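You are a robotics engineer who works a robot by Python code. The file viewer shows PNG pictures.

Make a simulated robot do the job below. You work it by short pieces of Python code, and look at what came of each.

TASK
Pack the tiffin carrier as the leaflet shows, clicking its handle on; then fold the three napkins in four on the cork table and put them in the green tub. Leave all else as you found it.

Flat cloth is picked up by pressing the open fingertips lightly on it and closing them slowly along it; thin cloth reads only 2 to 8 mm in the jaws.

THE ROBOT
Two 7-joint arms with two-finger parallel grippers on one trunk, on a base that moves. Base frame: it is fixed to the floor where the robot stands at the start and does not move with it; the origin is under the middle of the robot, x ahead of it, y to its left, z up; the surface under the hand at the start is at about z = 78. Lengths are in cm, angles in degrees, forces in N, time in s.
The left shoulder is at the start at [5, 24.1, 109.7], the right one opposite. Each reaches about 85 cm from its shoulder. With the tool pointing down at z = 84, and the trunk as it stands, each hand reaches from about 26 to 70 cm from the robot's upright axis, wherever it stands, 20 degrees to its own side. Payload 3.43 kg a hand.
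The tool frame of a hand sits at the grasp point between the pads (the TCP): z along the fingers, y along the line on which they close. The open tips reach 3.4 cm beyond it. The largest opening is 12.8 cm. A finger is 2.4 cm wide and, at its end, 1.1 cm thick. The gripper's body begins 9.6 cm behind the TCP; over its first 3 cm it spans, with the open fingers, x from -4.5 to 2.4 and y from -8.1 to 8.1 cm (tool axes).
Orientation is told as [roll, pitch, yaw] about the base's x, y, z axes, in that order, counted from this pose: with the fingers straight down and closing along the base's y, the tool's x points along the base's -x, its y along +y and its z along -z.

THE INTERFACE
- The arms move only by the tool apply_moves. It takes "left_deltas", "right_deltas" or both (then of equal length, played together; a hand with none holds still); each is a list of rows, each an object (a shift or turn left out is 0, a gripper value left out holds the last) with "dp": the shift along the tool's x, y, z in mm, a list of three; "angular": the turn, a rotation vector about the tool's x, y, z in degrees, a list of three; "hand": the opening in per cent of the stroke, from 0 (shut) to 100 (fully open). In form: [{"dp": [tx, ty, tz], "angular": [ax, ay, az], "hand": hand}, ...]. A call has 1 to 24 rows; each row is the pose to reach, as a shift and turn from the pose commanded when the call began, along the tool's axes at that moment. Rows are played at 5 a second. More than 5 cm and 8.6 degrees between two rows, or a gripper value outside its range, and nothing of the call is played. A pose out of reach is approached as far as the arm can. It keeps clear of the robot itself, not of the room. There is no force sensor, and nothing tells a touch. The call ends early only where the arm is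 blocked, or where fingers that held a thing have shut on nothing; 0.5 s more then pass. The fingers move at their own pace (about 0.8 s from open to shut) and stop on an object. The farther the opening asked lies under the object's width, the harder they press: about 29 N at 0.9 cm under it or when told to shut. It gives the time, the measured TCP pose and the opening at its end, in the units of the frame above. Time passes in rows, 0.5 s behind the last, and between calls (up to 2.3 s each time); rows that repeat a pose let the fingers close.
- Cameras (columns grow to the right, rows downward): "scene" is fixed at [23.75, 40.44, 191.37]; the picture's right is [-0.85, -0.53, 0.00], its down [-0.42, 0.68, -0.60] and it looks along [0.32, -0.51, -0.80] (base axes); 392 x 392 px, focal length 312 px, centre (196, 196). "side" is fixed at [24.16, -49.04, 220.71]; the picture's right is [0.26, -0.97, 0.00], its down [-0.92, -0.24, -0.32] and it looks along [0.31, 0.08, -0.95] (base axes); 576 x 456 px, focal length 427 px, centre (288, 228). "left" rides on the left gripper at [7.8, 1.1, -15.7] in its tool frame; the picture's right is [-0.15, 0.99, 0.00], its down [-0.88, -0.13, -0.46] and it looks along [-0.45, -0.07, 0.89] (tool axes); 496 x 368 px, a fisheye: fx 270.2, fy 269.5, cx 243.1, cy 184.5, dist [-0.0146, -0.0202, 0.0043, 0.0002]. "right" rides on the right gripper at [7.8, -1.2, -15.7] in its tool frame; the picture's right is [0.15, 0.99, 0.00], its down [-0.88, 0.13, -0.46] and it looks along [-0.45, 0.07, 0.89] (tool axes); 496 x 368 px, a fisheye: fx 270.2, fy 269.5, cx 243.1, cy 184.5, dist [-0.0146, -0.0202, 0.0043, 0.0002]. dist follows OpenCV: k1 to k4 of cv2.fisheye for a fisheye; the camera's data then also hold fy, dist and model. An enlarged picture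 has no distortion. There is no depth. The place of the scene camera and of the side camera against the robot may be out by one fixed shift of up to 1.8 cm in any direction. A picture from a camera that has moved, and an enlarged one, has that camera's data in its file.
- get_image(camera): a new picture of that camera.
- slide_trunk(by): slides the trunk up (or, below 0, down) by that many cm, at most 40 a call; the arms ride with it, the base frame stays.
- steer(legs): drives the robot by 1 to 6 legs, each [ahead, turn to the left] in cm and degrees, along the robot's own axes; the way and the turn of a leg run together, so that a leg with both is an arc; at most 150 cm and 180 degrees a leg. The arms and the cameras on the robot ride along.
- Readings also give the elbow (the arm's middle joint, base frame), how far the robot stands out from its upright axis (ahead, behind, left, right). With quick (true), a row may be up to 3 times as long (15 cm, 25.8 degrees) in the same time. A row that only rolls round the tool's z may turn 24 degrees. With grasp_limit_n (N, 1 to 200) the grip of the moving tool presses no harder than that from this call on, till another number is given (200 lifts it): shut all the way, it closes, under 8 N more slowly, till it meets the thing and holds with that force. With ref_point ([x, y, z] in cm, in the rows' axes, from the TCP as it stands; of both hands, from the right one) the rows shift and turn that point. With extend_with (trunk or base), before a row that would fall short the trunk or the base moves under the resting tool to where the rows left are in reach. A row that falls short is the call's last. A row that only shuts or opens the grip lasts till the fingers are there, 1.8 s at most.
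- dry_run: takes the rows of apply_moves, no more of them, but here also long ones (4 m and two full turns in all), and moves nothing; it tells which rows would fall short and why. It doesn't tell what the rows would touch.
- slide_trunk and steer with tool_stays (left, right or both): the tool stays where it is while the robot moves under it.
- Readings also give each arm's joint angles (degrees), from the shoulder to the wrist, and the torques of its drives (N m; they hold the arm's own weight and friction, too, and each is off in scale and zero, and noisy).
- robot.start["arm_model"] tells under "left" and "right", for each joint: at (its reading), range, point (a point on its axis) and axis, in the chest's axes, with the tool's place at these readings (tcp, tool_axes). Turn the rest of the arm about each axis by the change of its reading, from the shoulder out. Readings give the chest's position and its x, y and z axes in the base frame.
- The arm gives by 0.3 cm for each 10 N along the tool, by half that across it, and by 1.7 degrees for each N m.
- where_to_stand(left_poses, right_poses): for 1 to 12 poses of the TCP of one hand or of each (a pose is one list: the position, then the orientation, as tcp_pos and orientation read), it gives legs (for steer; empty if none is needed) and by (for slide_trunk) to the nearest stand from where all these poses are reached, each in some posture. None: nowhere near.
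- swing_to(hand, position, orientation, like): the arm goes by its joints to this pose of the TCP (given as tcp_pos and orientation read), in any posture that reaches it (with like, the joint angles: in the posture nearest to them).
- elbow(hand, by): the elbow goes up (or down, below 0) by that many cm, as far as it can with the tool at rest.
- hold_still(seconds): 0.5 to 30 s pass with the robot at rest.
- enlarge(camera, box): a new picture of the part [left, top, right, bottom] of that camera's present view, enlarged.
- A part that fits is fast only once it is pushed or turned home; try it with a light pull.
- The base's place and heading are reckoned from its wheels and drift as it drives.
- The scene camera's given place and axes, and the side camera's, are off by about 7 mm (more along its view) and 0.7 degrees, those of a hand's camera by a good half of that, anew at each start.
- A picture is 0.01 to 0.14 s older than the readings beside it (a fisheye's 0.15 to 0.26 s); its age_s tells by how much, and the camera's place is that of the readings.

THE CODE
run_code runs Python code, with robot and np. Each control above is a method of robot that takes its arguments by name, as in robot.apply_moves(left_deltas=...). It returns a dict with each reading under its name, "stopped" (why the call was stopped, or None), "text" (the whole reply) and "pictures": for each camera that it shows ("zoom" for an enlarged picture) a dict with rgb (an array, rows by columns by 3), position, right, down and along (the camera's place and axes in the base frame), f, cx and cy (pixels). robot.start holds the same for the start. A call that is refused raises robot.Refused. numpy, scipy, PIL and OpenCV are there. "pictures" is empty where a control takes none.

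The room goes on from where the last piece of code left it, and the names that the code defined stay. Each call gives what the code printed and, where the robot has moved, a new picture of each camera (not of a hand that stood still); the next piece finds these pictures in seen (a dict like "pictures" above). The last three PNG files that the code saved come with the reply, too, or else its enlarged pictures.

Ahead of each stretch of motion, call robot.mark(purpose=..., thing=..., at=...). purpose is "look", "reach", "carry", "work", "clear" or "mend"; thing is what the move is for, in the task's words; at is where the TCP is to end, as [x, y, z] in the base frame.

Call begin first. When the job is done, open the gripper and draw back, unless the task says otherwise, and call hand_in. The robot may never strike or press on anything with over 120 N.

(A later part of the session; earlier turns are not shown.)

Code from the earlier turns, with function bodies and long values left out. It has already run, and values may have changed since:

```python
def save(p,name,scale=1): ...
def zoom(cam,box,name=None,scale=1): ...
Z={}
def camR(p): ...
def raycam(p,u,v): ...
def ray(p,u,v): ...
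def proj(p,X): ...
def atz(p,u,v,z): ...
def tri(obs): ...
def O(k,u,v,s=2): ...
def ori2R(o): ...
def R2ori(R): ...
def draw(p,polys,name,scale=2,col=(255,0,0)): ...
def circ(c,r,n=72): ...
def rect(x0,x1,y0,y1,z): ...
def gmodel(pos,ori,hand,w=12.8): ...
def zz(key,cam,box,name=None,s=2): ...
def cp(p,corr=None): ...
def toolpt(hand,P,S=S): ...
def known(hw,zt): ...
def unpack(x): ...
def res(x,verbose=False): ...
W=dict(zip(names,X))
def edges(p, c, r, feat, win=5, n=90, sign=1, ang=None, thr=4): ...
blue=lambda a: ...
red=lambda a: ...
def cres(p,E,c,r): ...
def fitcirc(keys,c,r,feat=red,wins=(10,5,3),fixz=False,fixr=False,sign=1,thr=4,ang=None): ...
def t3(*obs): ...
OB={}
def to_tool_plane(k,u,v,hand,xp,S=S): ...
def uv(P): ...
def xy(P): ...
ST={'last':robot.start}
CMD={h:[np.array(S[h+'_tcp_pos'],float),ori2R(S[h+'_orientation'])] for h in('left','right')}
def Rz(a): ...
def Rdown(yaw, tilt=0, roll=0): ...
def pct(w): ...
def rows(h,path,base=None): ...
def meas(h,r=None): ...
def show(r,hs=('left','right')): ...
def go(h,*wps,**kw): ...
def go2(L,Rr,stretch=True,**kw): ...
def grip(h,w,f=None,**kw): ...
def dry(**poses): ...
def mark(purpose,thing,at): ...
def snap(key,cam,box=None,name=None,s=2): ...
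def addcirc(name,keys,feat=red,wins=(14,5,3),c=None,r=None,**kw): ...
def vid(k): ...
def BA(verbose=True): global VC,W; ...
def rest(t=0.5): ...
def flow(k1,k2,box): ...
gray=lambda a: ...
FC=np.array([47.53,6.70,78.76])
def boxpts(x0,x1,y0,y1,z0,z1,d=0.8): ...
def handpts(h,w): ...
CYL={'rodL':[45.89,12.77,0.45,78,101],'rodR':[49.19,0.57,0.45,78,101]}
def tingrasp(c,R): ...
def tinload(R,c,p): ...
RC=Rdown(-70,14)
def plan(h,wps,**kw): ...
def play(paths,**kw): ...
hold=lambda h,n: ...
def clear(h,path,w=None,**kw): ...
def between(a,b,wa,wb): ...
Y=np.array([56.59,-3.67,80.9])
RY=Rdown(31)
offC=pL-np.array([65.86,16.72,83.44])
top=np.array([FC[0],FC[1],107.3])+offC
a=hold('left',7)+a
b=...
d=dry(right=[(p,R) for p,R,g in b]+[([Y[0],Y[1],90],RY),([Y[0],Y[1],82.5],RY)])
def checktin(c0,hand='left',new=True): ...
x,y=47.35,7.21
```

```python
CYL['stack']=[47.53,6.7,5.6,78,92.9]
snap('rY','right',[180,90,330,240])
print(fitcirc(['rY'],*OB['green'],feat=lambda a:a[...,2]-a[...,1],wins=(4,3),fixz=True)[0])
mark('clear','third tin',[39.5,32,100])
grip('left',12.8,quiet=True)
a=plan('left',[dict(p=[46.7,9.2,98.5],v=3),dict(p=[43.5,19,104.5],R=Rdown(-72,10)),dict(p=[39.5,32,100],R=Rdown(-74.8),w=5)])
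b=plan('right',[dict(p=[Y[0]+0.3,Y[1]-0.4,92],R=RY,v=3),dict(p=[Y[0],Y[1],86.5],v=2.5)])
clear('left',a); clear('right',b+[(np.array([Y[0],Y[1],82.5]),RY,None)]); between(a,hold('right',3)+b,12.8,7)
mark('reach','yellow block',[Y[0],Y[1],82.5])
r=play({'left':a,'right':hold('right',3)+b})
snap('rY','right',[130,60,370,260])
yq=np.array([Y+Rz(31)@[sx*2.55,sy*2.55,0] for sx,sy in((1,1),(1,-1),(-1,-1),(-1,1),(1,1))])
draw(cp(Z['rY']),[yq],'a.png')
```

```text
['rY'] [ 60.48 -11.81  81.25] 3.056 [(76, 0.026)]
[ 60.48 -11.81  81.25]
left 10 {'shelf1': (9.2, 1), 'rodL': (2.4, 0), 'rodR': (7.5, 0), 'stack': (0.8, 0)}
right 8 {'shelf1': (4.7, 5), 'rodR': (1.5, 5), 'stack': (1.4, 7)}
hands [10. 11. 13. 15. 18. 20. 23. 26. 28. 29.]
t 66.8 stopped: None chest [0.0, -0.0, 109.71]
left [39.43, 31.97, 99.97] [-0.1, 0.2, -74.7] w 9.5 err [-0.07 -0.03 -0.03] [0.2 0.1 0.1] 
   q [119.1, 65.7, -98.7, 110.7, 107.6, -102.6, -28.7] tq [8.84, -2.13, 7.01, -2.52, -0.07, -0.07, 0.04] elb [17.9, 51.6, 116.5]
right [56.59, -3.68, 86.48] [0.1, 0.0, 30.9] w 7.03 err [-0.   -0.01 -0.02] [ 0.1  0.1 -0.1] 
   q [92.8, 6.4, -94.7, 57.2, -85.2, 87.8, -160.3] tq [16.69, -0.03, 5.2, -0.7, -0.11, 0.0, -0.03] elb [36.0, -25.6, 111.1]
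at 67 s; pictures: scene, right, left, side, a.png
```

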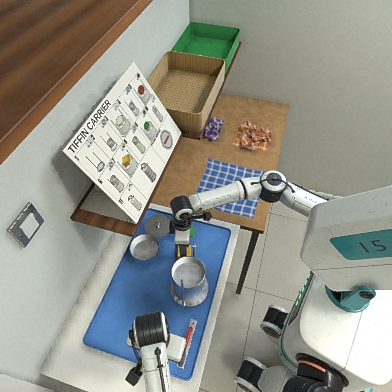

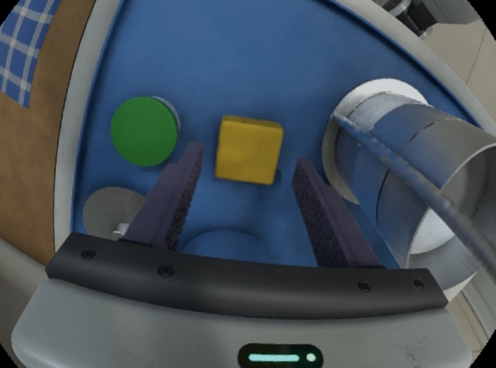

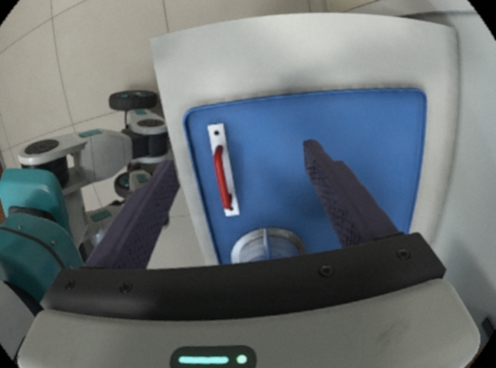

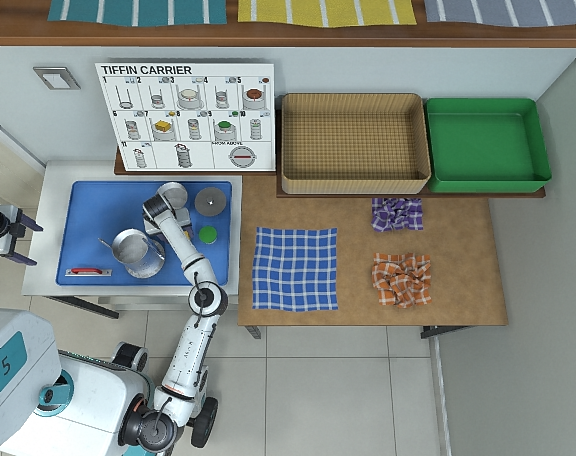

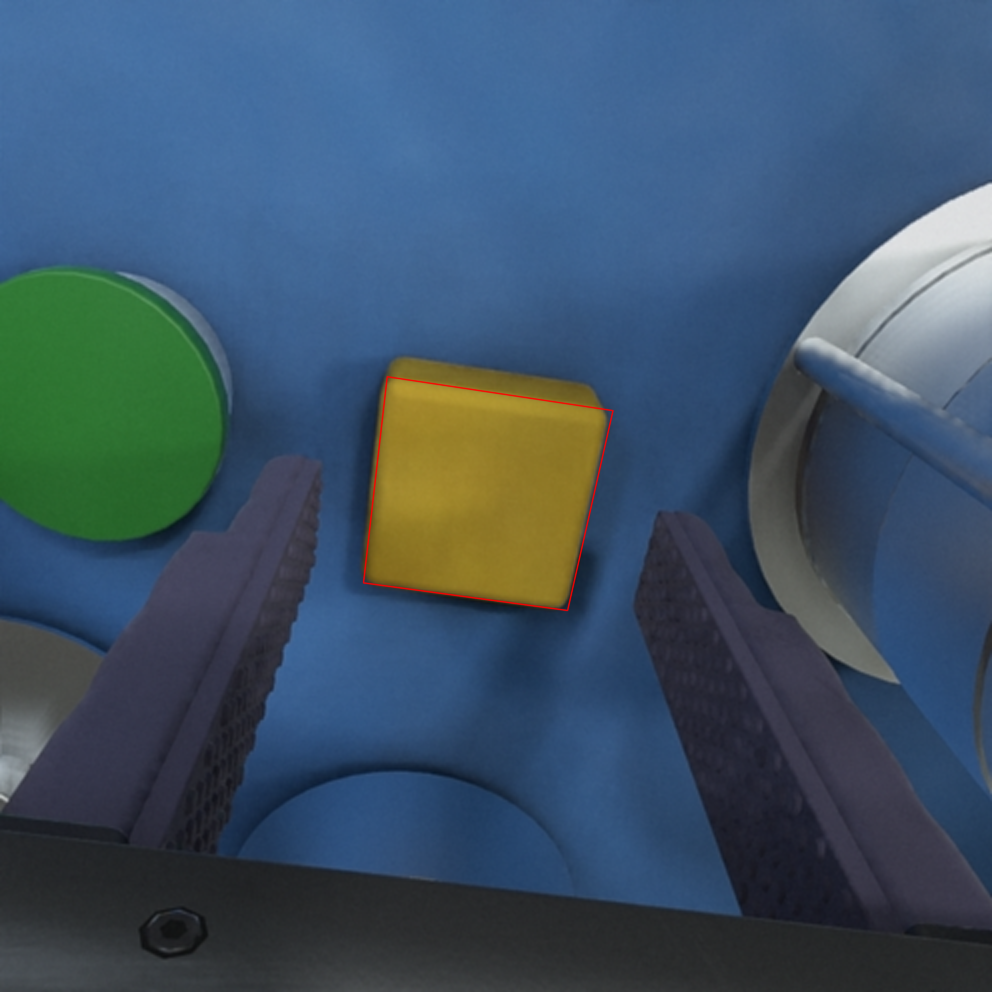

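```python
go('right',dict(p=[Y[0],Y[1]-0.05,82.5],v=1.8),quiet=True)
r=grip('right',0,4)
assert 4.5<r['right_width']<5.6
a=plan('right',[dict(p=[Y[0],Y[1]-0.05,103.5],v=3.8),dict(p=[54.8,-1.5,107.3],v=3.8),dict(p=[49,5,107.3],v=3.5),dict(p=[FC[0],FC[1],104.5],v=3),dict(p=[FC[0],FC[1],98],v=3),dict(p=[FC[0],FC[1],93.7],v=1.8),dict(p=[FC[0],FC[1],92.77],v=0.7)],smooth=0.5)
CYL.pop('stack'); clear('right',a,w=5.1,load=boxpts(-2.6,2.6,-2.6,2.6,1.6,4.1))
mark('carry','yellow block',[FC[0],FC[1],92.8])
r=play({'right':a})
snap('rh','right',[130,60,370,260],'a.png')
```

```text
t 71.6 stopped: None chest [0.0, -0.0, 109.71]
right [56.61, -3.71, 82.54] [0.1, 0.0, 30.9] w 5.02 err [0.02 0.01 0.04] [ 0.1  0.1 -0.1] 
   q [89.2, 6.2, -96.2, 56.7, -87.2, 84.2, -160.5] tq [16.77, -1.11, 5.57, -0.18, -0.07, 0.0, 0.02] elb [36.0, -25.5, 109.0]
right 18 {'shelf1': (4.7, 0), 'rodL': (1.4, 17), 'rodR': (1.4, 17), 'load-shelf1': (8.9, 6), 'load-rodL': (3.0, 17), 'load-rodR': (2.0, 9)}
t 75.6 stopped: None chest [-0.0, 0.0, 109.81]
right [47.52, 6.71, 92.76] [0.1, 0.0, 30.9] w 5.02 err [-0.01  0.01 -0.01] [ 0.1  0.1 -0.1] 
   q [99.9, -2.4, -91.6, 67.6, -80.0, 91.8, -140.8] tq [14.57, 1.06, 5.85, -0.89, -0.18, -0.05, 0.0] elb [35.4, -20.8, 115.0]
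at 76 s; pictures: scene, right, left, side, a.png
```

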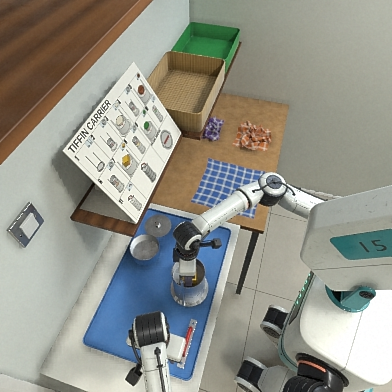

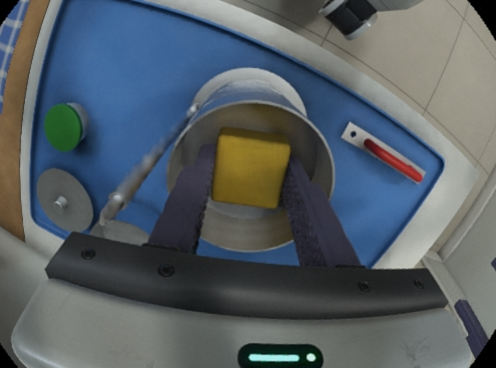

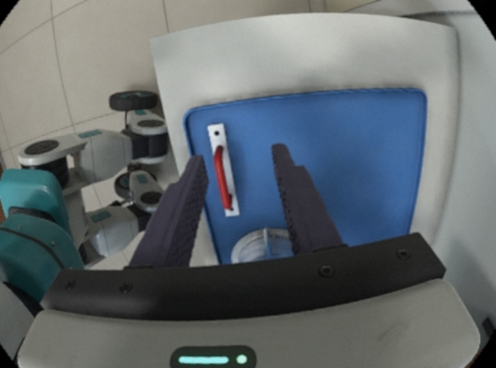

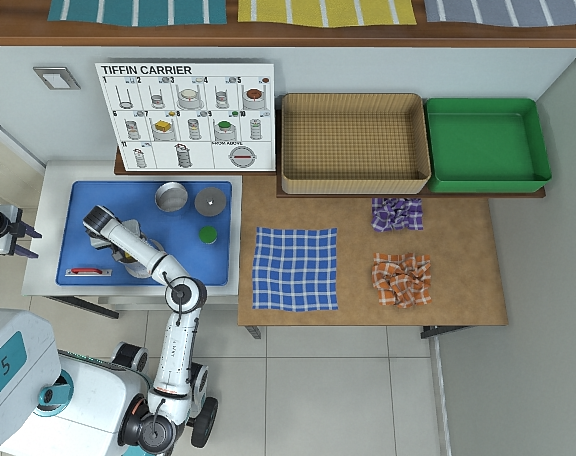

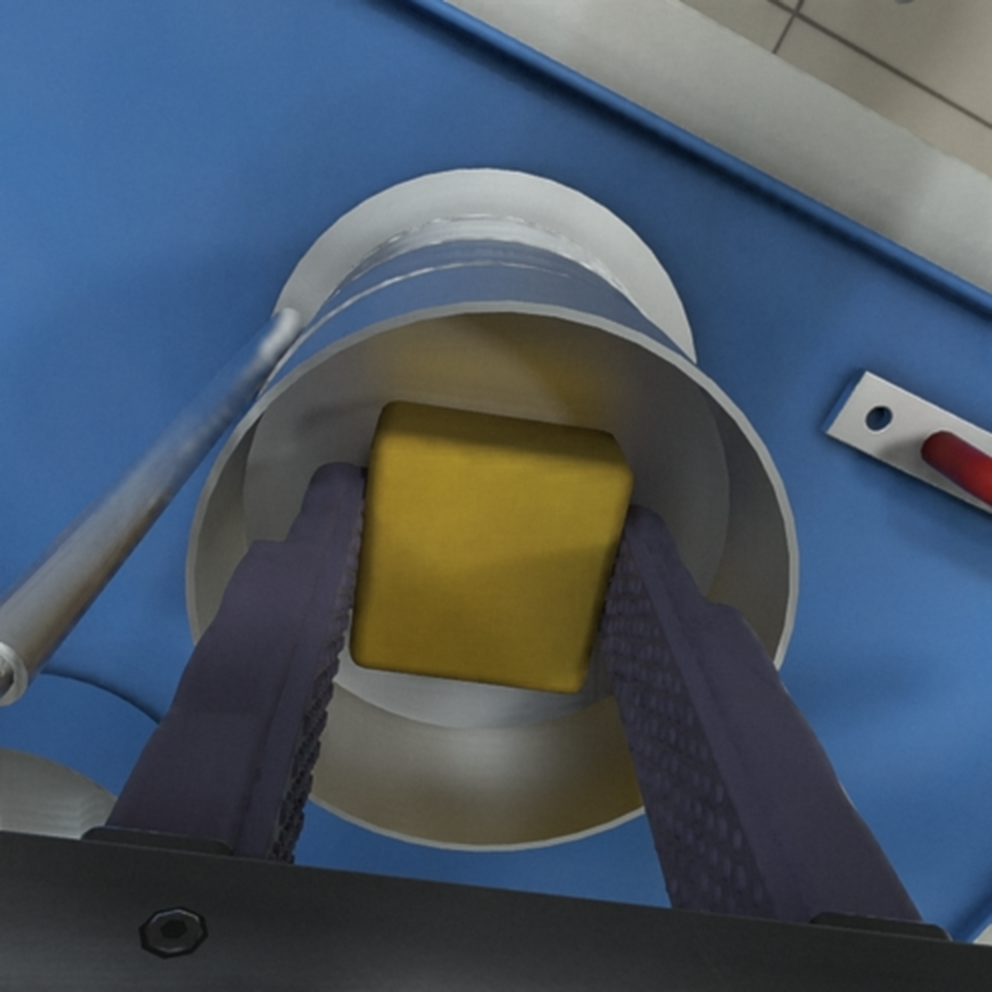

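```python
mark('clear','yellow block',[FC[0],FC[1],105])
grip('right',6.3)
CYL['stack']=[47.53,6.7,5.6,78,92.9]
D=np.array([69.44,3.78,83.44])
for yaw,tl in((15,25),(22,25),(28,26),(22,22)):
    RD=Rdown(yaw,tl); gD=tingrasp(D,RD); print(yaw,tl,gD)
    clear('right',[(gD,RD,100)]); clear('right',[(gD+[0,0,4]-2*RD[:,2],RD,100)])
RD=Rdown(22,25); gD=tingrasp(D,RD); preD=gD+[0,0,4]-2*RD[:,2]
a=plan('right',[dict(p=[FC[0],FC[1],97],v=2.2),dict(p=[FC[0],FC[1],104],v=3.8),dict(p=[52,5.5,106.5],R=Rdown(29,5)),dict(p=[60,3,102],R=Rdown(25,17),w=12.8),dict(p=[65.5,2.8,94],R=Rdown(22,24)),dict(p=preD,R=RD,v=3)],smooth=0.5)
clear('right',a[3:])
dry(right=[(p,R) for p,R,g in a]+[(gD,RD)]);
```

```text
t 76.3 stopped: None chest [-0.0, 0.0, 109.82]
right [47.52, 6.71, 92.75] [0.1, 0.0, 30.9] w 6.35 err [-0.01  0.01 -0.02] [ 0.1  0.1 -0.1] 
   q [99.8, -2.4, -91.6, 67.6, -80.1, 91.8, -140.8] tq [15.09, 0.12, 6.08, -1.25, -0.03, 0.02, 0.05] elb [35.4, -20.8, 115.0]
15 25 [68.58  3.55 84.04]
right 1 {'shelf1': (1.8, 0), 'rodR': (2.8, 0), 'stack': (3.9, 0)}
right 1 {'shelf1': (2.0, 0), 'rodR': (2.6, 0), 'stack': (7.0, 0)}
22 25 [68.62  3.45 84.04]
right 1 {'shelf1': (1.8, 0), 'rodR': (4.7, 0), 'stack': (5.8, 0)}
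right 1 {'shelf1': (2.0, 0), 'rodR': (4.6, 0), 'stack': (8.0, 0)}
28 26 [68.63  3.35 84.03]
right 1 {'shelf1': (2.0, 0), 'rodR': (5.2, 0), 'stack': (5.8, 0)}
right 1 {'shelf1': (2.2, 0), 'rodR': (6.5, 0), 'stack': (7.5, 0)}
22 22 [68.71  3.49 84.09]
right 1 {'shelf1': (0.7, 0), 'rodR': (5.0, 0), 'stack': (6.1, 0)}
right 1 {'shelf1': (0.8, 0), 'rodR': (5.1, 0), 'stack': (8.6, 0)}
right 10 {'shelf1': (1.2, 7), 'rodL': (1.4, 0), 'rodR': (1.5, 0), 'stack': (5.9, 0)}
every row is in reach
at 76 s; pictures: scene, right, side
```

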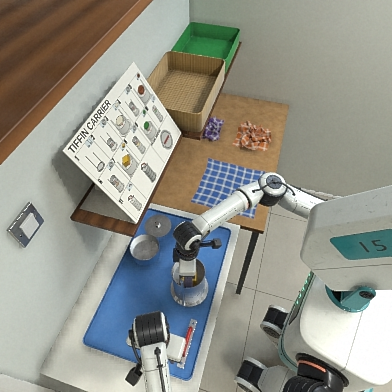

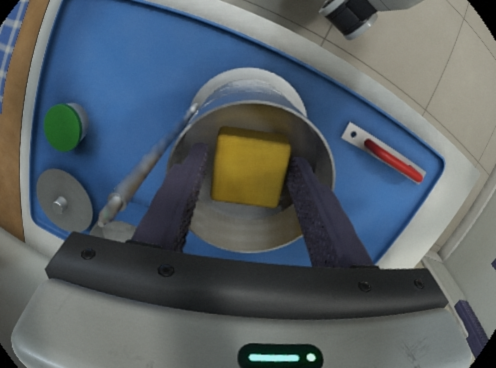

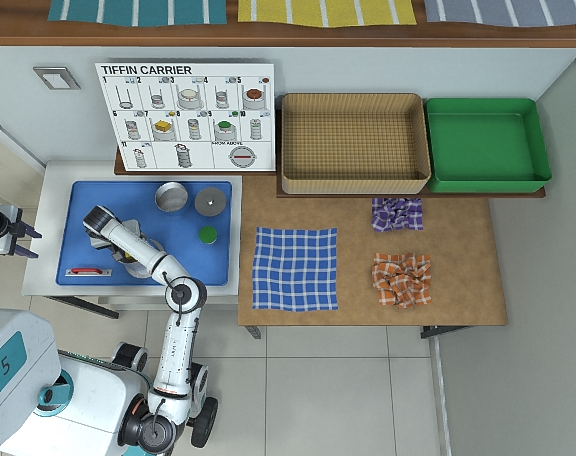

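```python
RD=Rdown(22,29); gD=tingrasp(D,RD); preD=gD+[0,0,4]-1.5*RD[:,2]
a=plan('right',[dict(p=[FC[0],FC[1],97],v=2.2),dict(p=[FC[0],FC[1],104.5],v=3.8),dict(p=[52,5.5,106.5],R=Rdown(29,7)),dict(p=[60,3,102],R=Rdown(25,21),w=12.8),dict(p=[65.5,2.8,94.5],R=Rdown(22,28)),dict(p=preD,R=RD,v=3)],smooth=0.5)
clear('right',a[3:]+[(gD,RD,None)])
d=dry(right=[(p,R) for p,R,g in a]+[(gD,RD)])
assert 'every row' in d['text']
mark('reach','fourth tin',gD)
r=play({'right':a},grasp_limit_n=15)
rest()
snap('rD','right',[130,60,370,260])
c=fitcirc(['rD'],D,5.58,wins=(6,3,2),fixz=True)[0]
draw(cp(Z['rD']),[circ(c,5.58),circ(*OB['lid'])],'a.png')
snap('cs','scene',[150,170,250,270],'b.png',2.5)
```

```text
right 11 {'shelf1': (2.0, 6), 'rodL': (1.4, 0), 'rodR': (1.5, 0), 'stack': (5.1, 10)}
every row is in reach
t 79.4 stopped: None chest [-0.0, 0.01, 109.81]
right [67.82, 3.12, 89.29] [0.1, -28.8, 22.0] w 12.81 err [-0.   -0.01  0.  ] [0.  0.2 0. ] 
   q [92.3, 0.5, -94.7, 49.4, -99.3, 62.4, -149.7] tq [17.42, 0.03, 4.85, -0.28, -0.38, -0.44, -0.01] elb [36.0, -22.4, 110.9]
['rD'] [69.52  3.94 83.44] 5.493 [(60, 0.016)]
at 80 s; pictures: scene, right, side, a.png, b.png
```

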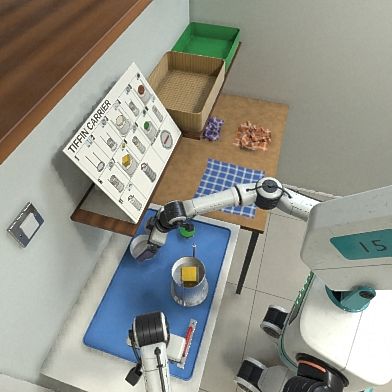

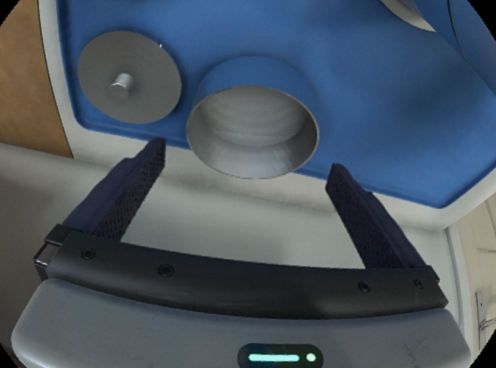

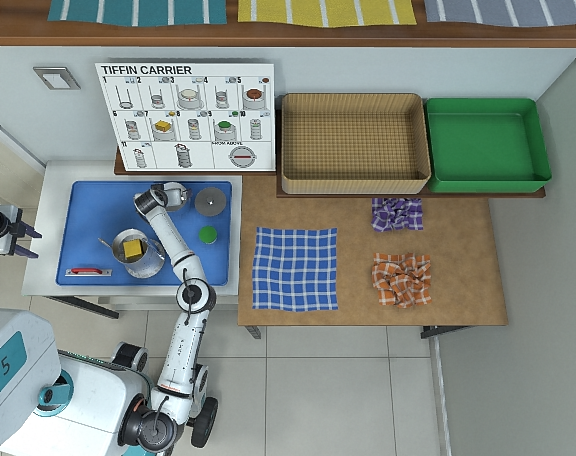

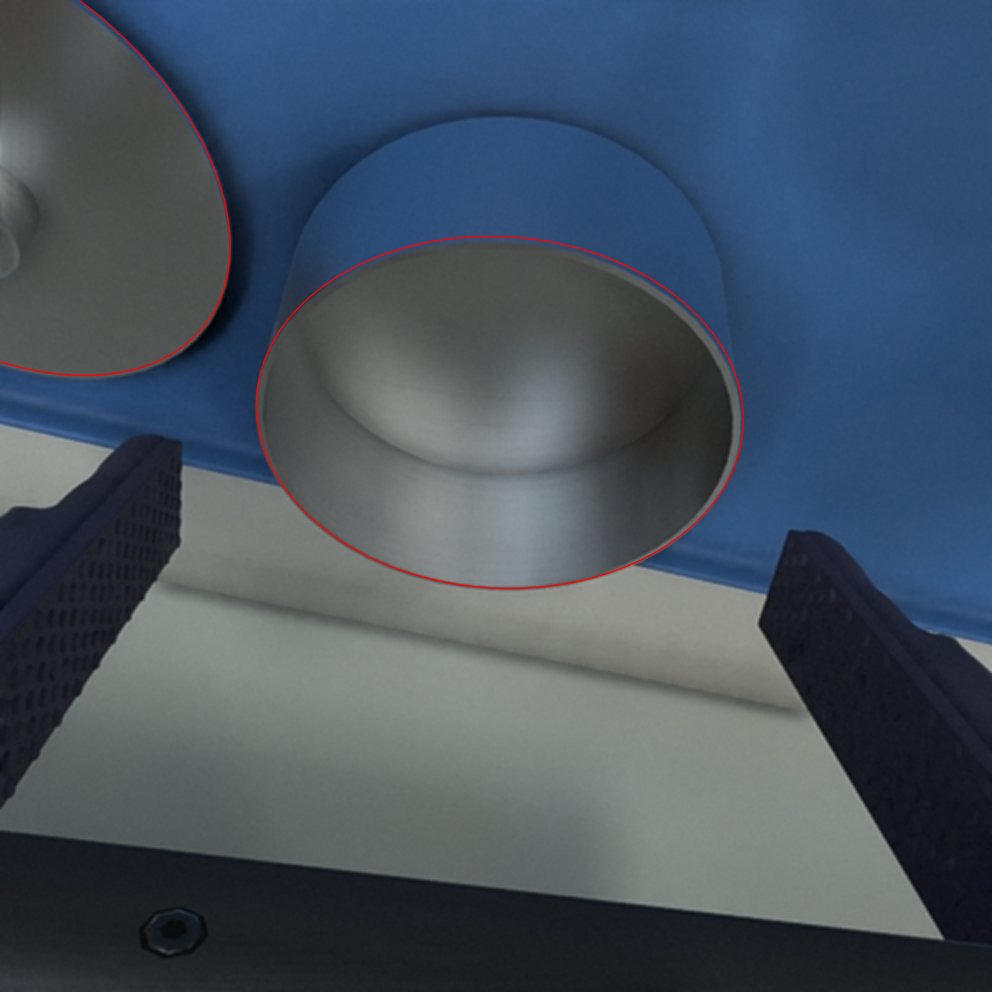

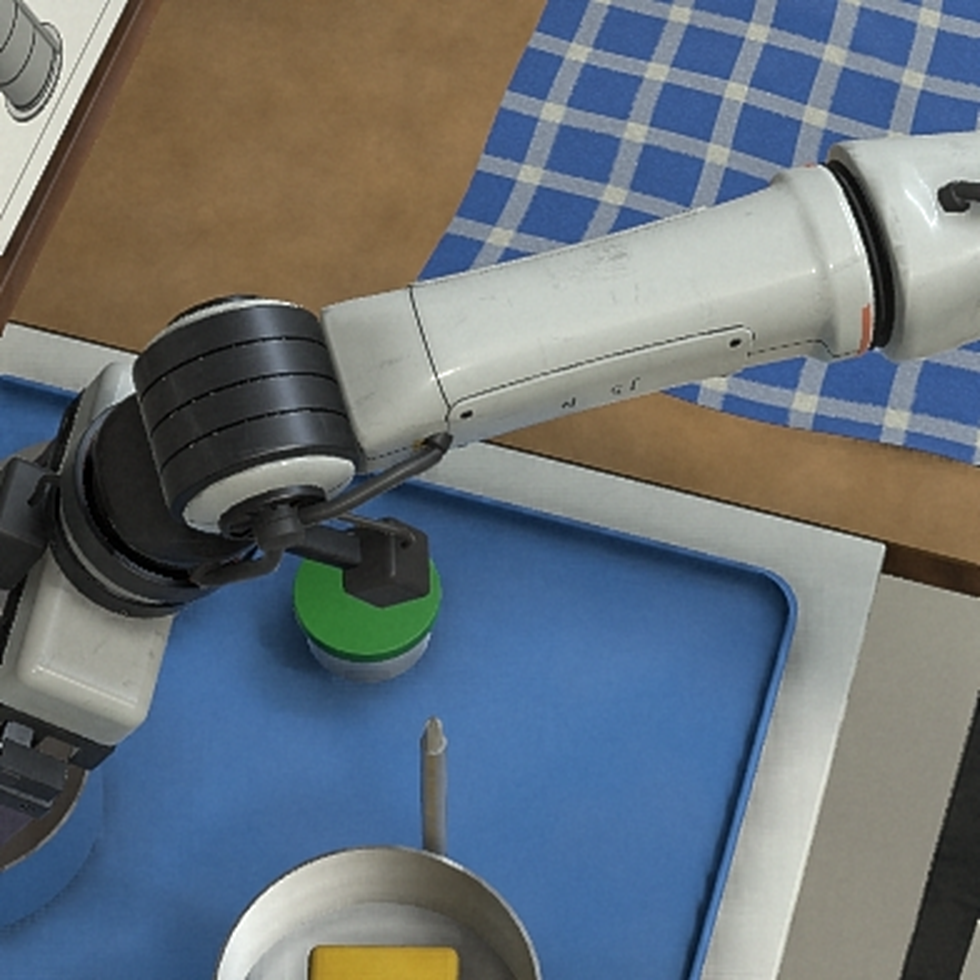

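```python
snap('rLid','right',[70,25,190,135],'a.png',2)
D=np.array([69.46,3.92,83.44]); gD=tingrasp(D,RD)
go('right',dict(p=gD,v=1.6),quiet=True)
r=grip('right',0,15)
pR,_=meas('right'); offD=RD.T@(CMD['right'][0]-D); RD2=Rdown(-45,29)
def tw(c,R,**k): return dict(p=np.array(c)+R@offD,R=R,**k)
a=plan('right',[tw(D+[-0.4,-0.1,4],RD,v=2.5),tw([64,3,96.5],Rdown(14,29)),tw([57.5,4.5,106],Rdown(-8,29)),tw([52,6,108],Rdown(-30,29)),tw([FC[0],FC[1],107.3],RD2,v=3)])
clear('right',a,w=11.2,load=tinload(RD,D,gD))
low=tw([FC[0],FC[1],97.38],RD2); clear('right',[(low['p'],RD2,0)],w=11.2);clear('right',[(low['p'],RD2,0)],w=12.8)
between(hold('left',1),a+[(low['p'],RD2,0)],5,11.2)
d=dry(right=[(p,R) for p,R,g in a]+[(low['p'],RD2)])
```

```text
t 82.5 stopped: None chest [-0.0, 0.0, 109.81]
right [68.51, 3.56, 84.01] [0.1, -28.9, 22.0] w 11.17 err [-0.01  0.02  0.03] [0.  0.1 0. ] 
   q [87.0, -2.4, -96.4, 43.6, -100.9, 57.5, -151.4] tq [17.7, -0.66, 4.64, -0.46, -0.28, -0.51, -0.02] elb [35.8, -20.8, 108.0]
right 13 {'shelf1': (3.1, 2), 'rodL': (6.1, 12), 'rodR': (2.8, 3), 'stack': (5.6, 0), 'load-shelf1': (3.6, 7), 'load-rodL': (1.3, 12), 'load-rodR': (1.3, 12), 'load-stack': (4.3, 5)}
right 1 {'rodL': (2.3, 0), 'rodR': (4.1, 0), 'stack': (1.5, 0)}
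right 1 {'rodL': (3.0, 0), 'rodR': (4.6, 0), 'stack': (1.7, 0)}
hands [27. 27. 26. 24. 21. 18. 16. 13. 11.  9.  7.  6.  6.  6.]
right hand would fall short: row 12, 13 (row 12: the arm would meet the robot's body; short by 1.6 cm and 6.0 degrees; another posture of the arm reaches the last pose; with extend_with the robot looks for a place from which the rows are in reach)
at 83 s; pictures: scene, right, side, a.png
```

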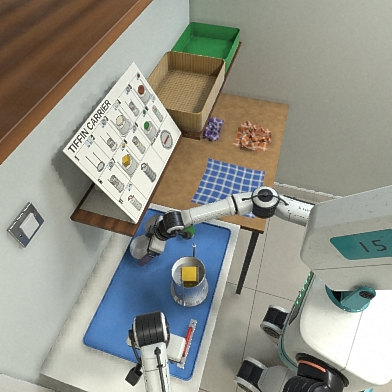

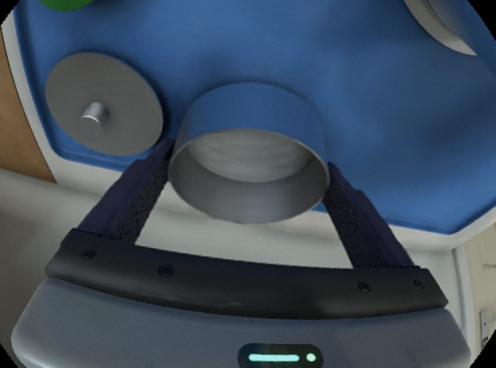

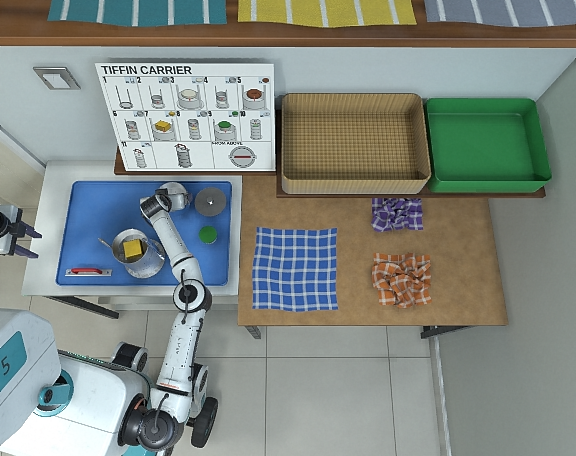

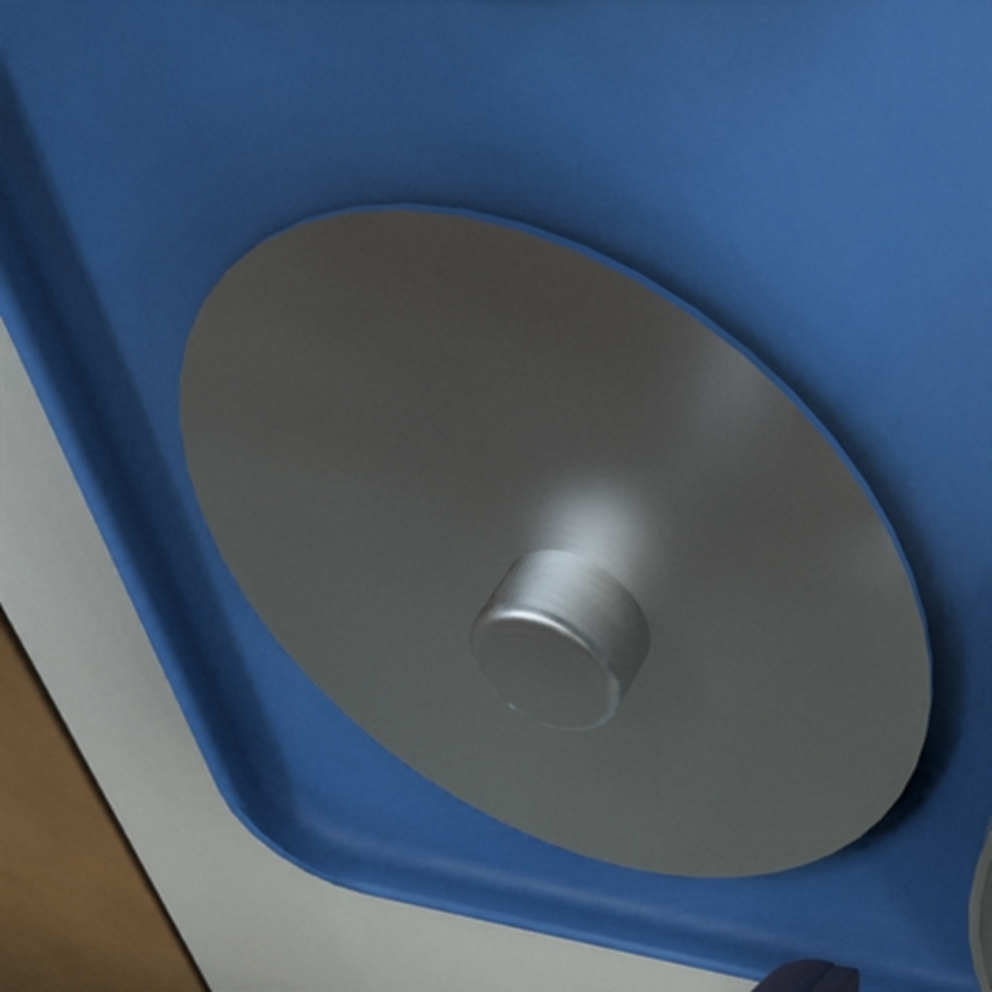

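```python
def pathD(yaw):
    R2=Rdown(yaw,29); f=lambda s:Rdown(22+(yaw-22)*s,29)
    a=plan('right',[tw(D+[-0.4,-0.1,4],RD,v=2.5),tw([64,3,96.5],f(.12)),tw([57.5,4.5,106],f(.45)),tw([52,6,108],f(.8)),tw([FC[0],FC[1],107.3],R2,v=3)])
    return a,R2
for yaw in(-38,-34,-30,58,62,66,72):
    a,R2=pathD(yaw); low=tw([FC[0],FC[1],97.38],R2); print('--',yaw)
    clear('right',a,w=11.2,load=tinload(RD,D,gD)); clear('right',[(low['p']+[0,0,z],R2,0) for z in np.arange(0,5,.25)],w=11.2)
    dry(right=[(p,R) for p,R,g in a]+[(low['p'],R2)])
```

```text
-- -38
right 13 {'shelf1': (3.2, 3), 'rodL': (5.6, 12), 'rodR': (2.5, 3), 'stack': (5.6, 0), 'load-shelf1': (3.4, 7), 'load-rodL': (1.3, 12), 'load-rodR': (1.3, 12), 'load-stack': (4.0, 5)}
right 20 {'rodL': (1.5, 0), 'rodR': (3.4, 19), 'stack': (1.5, 0)}
every row is in reach
-- -34
right 12 {'shelf1': (3.1, 2), 'rodL': (5.3, 11), 'rodR': (2.9, 2), 'stack': (5.6, 0), 'load-shelf1': (3.4, 6), 'load-rodL': (1.3, 11), 'load-rodR': (1.4, 11), 'load-stack': (4.3, 4)}
right 20 {'rodL': (1.1, 0), 'rodR': (3.0, 19), 'stack': (1.5, 0)}
every row is in reach
-- -30
right 12 {'shelf1': (3.1, 2), 'rodL': (5.0, 11), 'rodR': (3.0, 3), 'stack': (5.6, 0), 'load-shelf1': (3.6, 6), 'load-rodL': (1.3, 11), 'load-rodR': (1.3, 11), 'load-stack': (4.4, 4)}
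right 20 {'rodL': (0.7, 0), 'rodR': (2.6, 19), 'stack': (1.5, 0)}
every row is in reach
-- 58
right 12 {'shelf1': (3.0, 3), 'rodL': (4.5, 9), 'rodR': (3.8, 0), 'stack': (5.6, 0), 'load-shelf1': (3.6, 7), 'load-rodL': (1.3, 11), 'load-rodR': (1.3, 11), 'load-stack': (3.9, 5)}
right 20 {'rodL': (2.3, 0), 'rodR': (0.5, 0), 'stack': (1.5, 0)}
every row is in reach
-- 62
right 12 {'shelf1': (2.9, 3), 'rodL': (4.7, 8), 'rodR': (3.8, 0), 'stack': (5.6, 0), 'load-shelf1': (3.7, 7), 'load-rodL': (1.3, 11), 'load-rodR': (1.3, 11), 'load-stack': (3.9, 5)}
right 20 {'rodL': (2.7, 0), 'rodR': (0.8, 0), 'stack': (1.5, 0)}
every row is in reach
-- 66
right 12 {'shelf1': (2.9, 3), 'rodL': (4.9, 8), 'rodR': (3.8, 0), 'stack': (5.6, 0), 'load-shelf1': (3.8, 7), 'load-rodL': (1.3, 11), 'load-rodR': (1.3, 11), 'load-stack': (4.1, 5)}
right 20 {'shelf1': (11.9, 19), 'rodL': (3.1, 0), 'rodR': (1.3, 1), 'stack': (1.5, 0)}
every row is in reach
-- 72
right 12 {'shelf1': (2.9, 3), 'rodL': (5.1, 8), 'rodR': (3.8, 0), 'stack': (5.6, 0), 'load-shelf1': (3.7, 6), 'load-rodL': (1.3, 11), 'load-rodR': (1.3, 11), 'load-stack': (4.3, 5)}
right 20 {'shelf1': (11.5, 19), 'rodL': (3.7, 0), 'rodR': (1.9, 0), 'stack': (1.5, 0)}
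right hand would fall short: row 10, 11, 12, 13 (row 10: joint 7 at its end (1 is at the shoulder); short by 0.9 cm and 3.0 degrees; another posture of the arm reaches the last pose; with extend_with the robot looks for a place from which the rows are in reach)
at 83 s; pictures: scene, side
```

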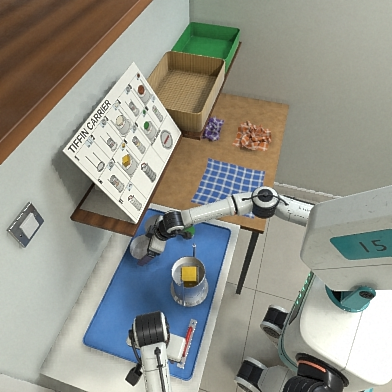

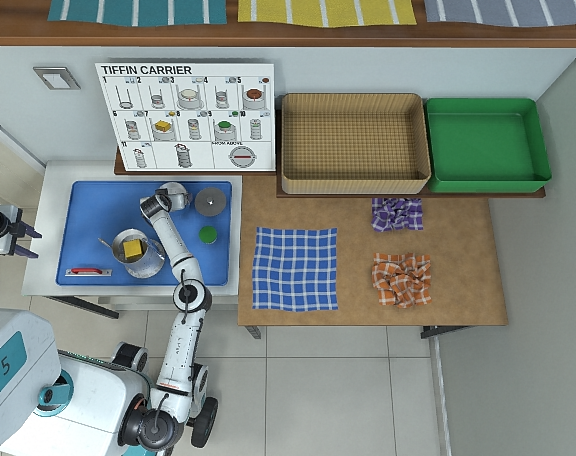

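```python
a,RD2=pathD(64)
mark('carry','fourth tin',tw([FC[0],FC[1],97.38],RD2)['p'])
r=play({'right':a}); rest(); show(ST['last'],['right'])
c=checktin([FC[0],FC[1],107.3],'right')
```

```text
t 85.3 stopped: None chest [0.0, -0.0, 109.69]
right [47.05, 5.78, 107.86] [0.0, -28.8, 63.8] w 11.17 err [-0.03 -0.    0.02] [-0.2  0.1 -0.2] 
   q [108.2, 17.9, -78.6, 90.0, -78.2, 78.2, -167.6] tq [14.11, 0.68, 7.63, -1.8, -0.21, -0.58, -0.07] elb [33.5, -31.8, 119.5]
t 85.8 stopped: None chest [0.01, -0.0, 109.69]
right [47.05, 5.79, 107.84] [0.0, -28.8, 63.7] w 11.17 err [-0.03  0.01  0.  ] [-0.2  0.1 -0.3] 
   q [108.2, 17.9, -78.6, 90.0, -78.2, 78.2, -167.5] tq [14.14, 0.16, 6.72, -2.37, -0.24, -0.65, -0.04] elb [33.5, -31.8, 119.5]
['lh', 'sh'] [ 47.49   6.66 107.37] 5.436 [(63, 0.021), (31, 0.012)]
tin in tool [-0.63 -0.01  0.88] tcp [ 47.05   5.79 107.84]
at 86 s; pictures: scene, right, side, a.png, b.png
```

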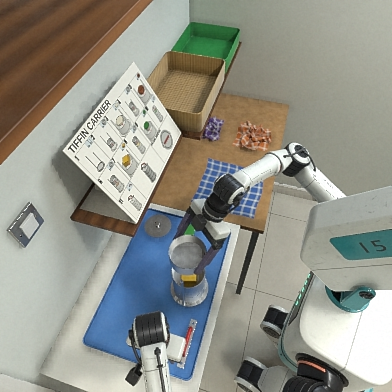

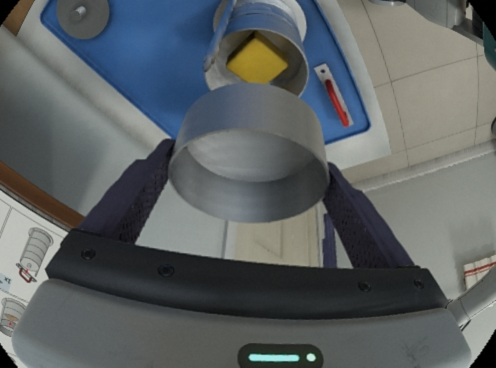

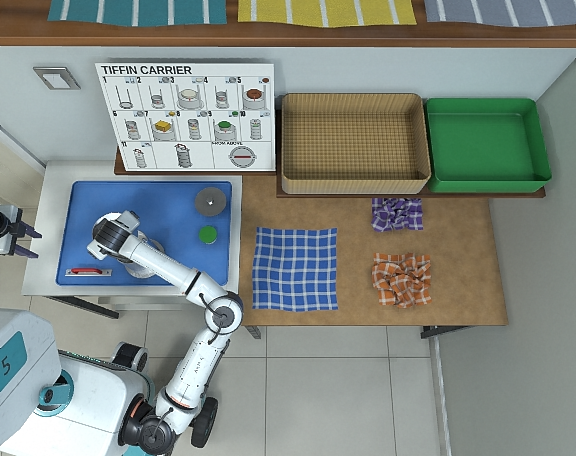

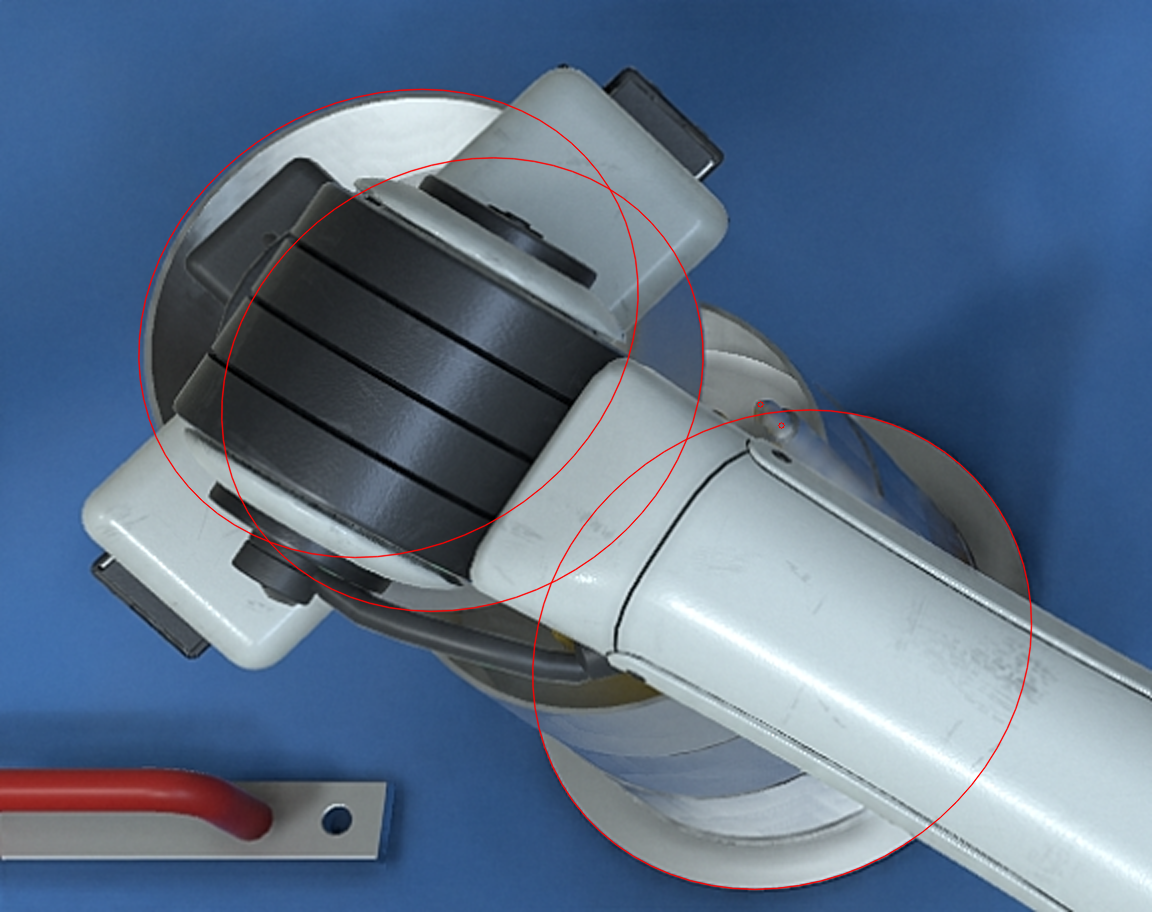

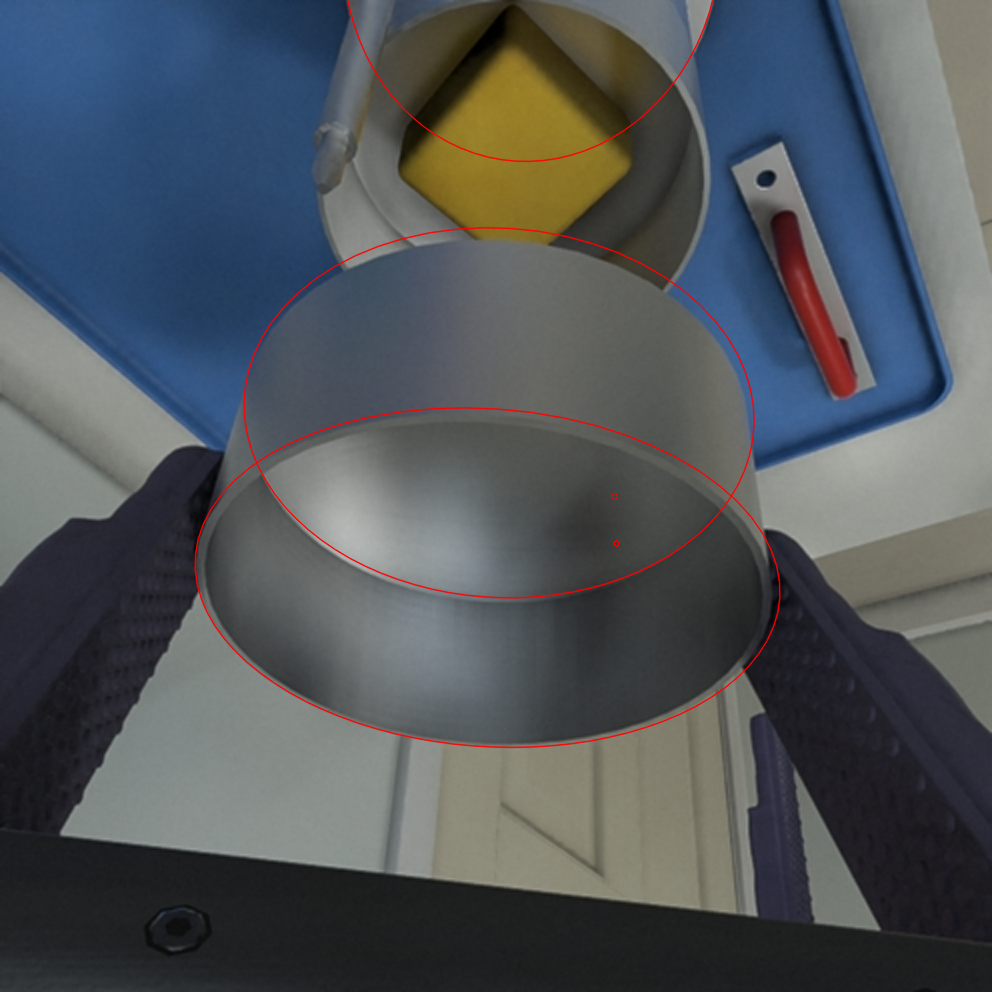

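```python
snap('ch','scene',[155,225,225,310]); 
c,r_,_=fitcirc(['ch','sh'],[FC[0],FC[1],107.3],5.5,sign=0,wins=(3,2),thr=3)
fitcirc(['ch'],[FC[0],FC[1],107.3],5.5,sign=0,wins=(3,2),thr=3,fixz=True)
draw(cp(Z['ch']),[circ([FC[0],FC[1],107.3],5.58),circ([FC[0],FC[1],102.8],5.58),circ([FC[0],FC[1],92.88],5.58),W['tipL'],W['shL']],'a.png',2.5)
print(atz(cp(Z['lh']),336/2,143/2,W['shR'][2]),W['shR'])
```

```text
['ch', 'sh'] [ 47.54   6.71 107.35] 5.41 [(62, 0.008), (36, 0.017)]
['ch'] [ 47.56   6.68 107.3 ] 5.408 [(64, 0.002)]
[49.27  0.83 99.28] [49.19  0.59 99.28]
at 86 s; pictures: a.png
```

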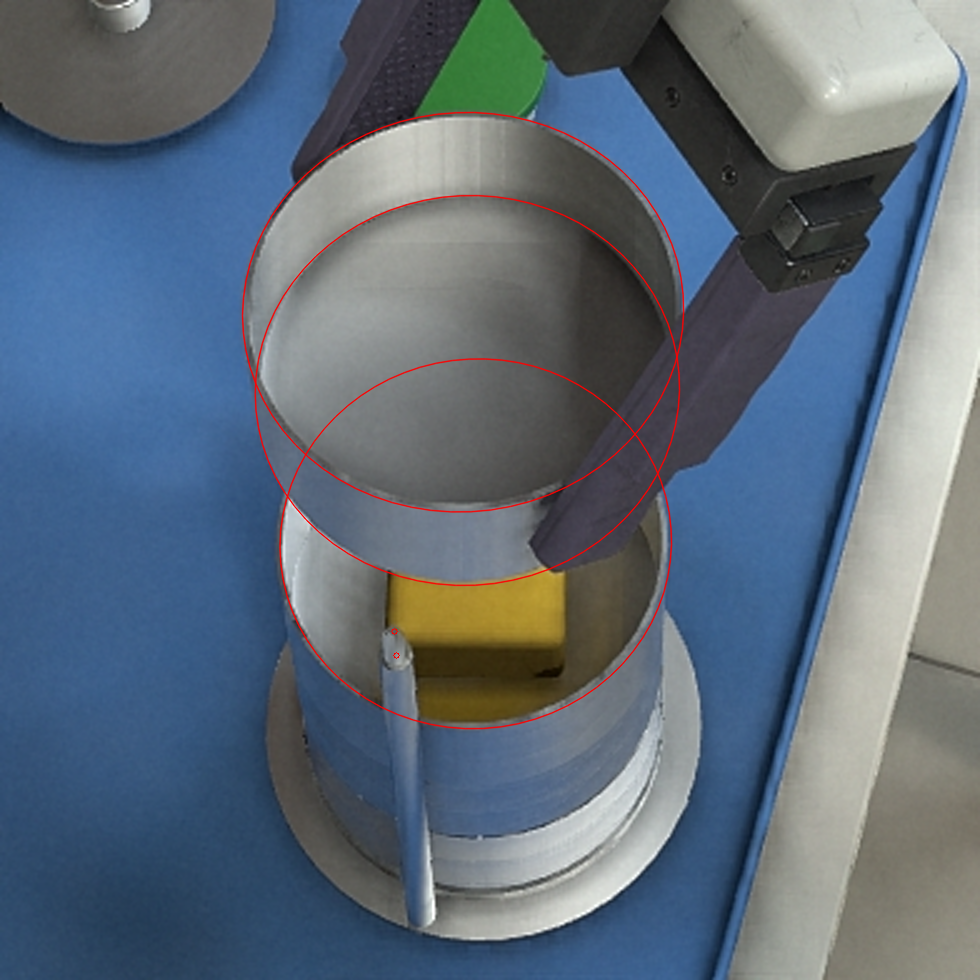

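```python
x,y=CMD['right'][0][:2]+[0,0.02]
r=go('right',dict(p=[x,y,103.5],v=1.6),dict(p=[x,y,99.3],v=2),dict(p=[x,y,97.72],v=0.5))
snap('ch','scene',[155,230,225,315],'a.png',2.5); snap('lh','right',[130,50,370,270],'b.png')
c,r_,_=fitcirc(['ch'],[FC[0],FC[1],97.36],5.5,sign=0,wins=(3,2),thr=3,fixz=True)
```

```text
t 88.0 stopped: None chest [-0.01, 0.01, 109.75]
right [47.02, 5.84, 97.9] [0.1, -28.9, 63.7] w 11.17 err [-0.06  0.04  0.18] [-0.1  0.1 -0.3] 
   q [99.6, 20.7, -85.5, 98.5, -87.6, 68.5, -163.9] tq [12.33, 0.24, 6.04, -1.29, -0.3, -0.26, -0.08] elb [34.3, -33.2, 114.9]
['ch'] [47.43  6.76 97.36] 5.493 [(55, 0.025)]
at 88 s; pictures: scene, right, side, a.png, b.png
```

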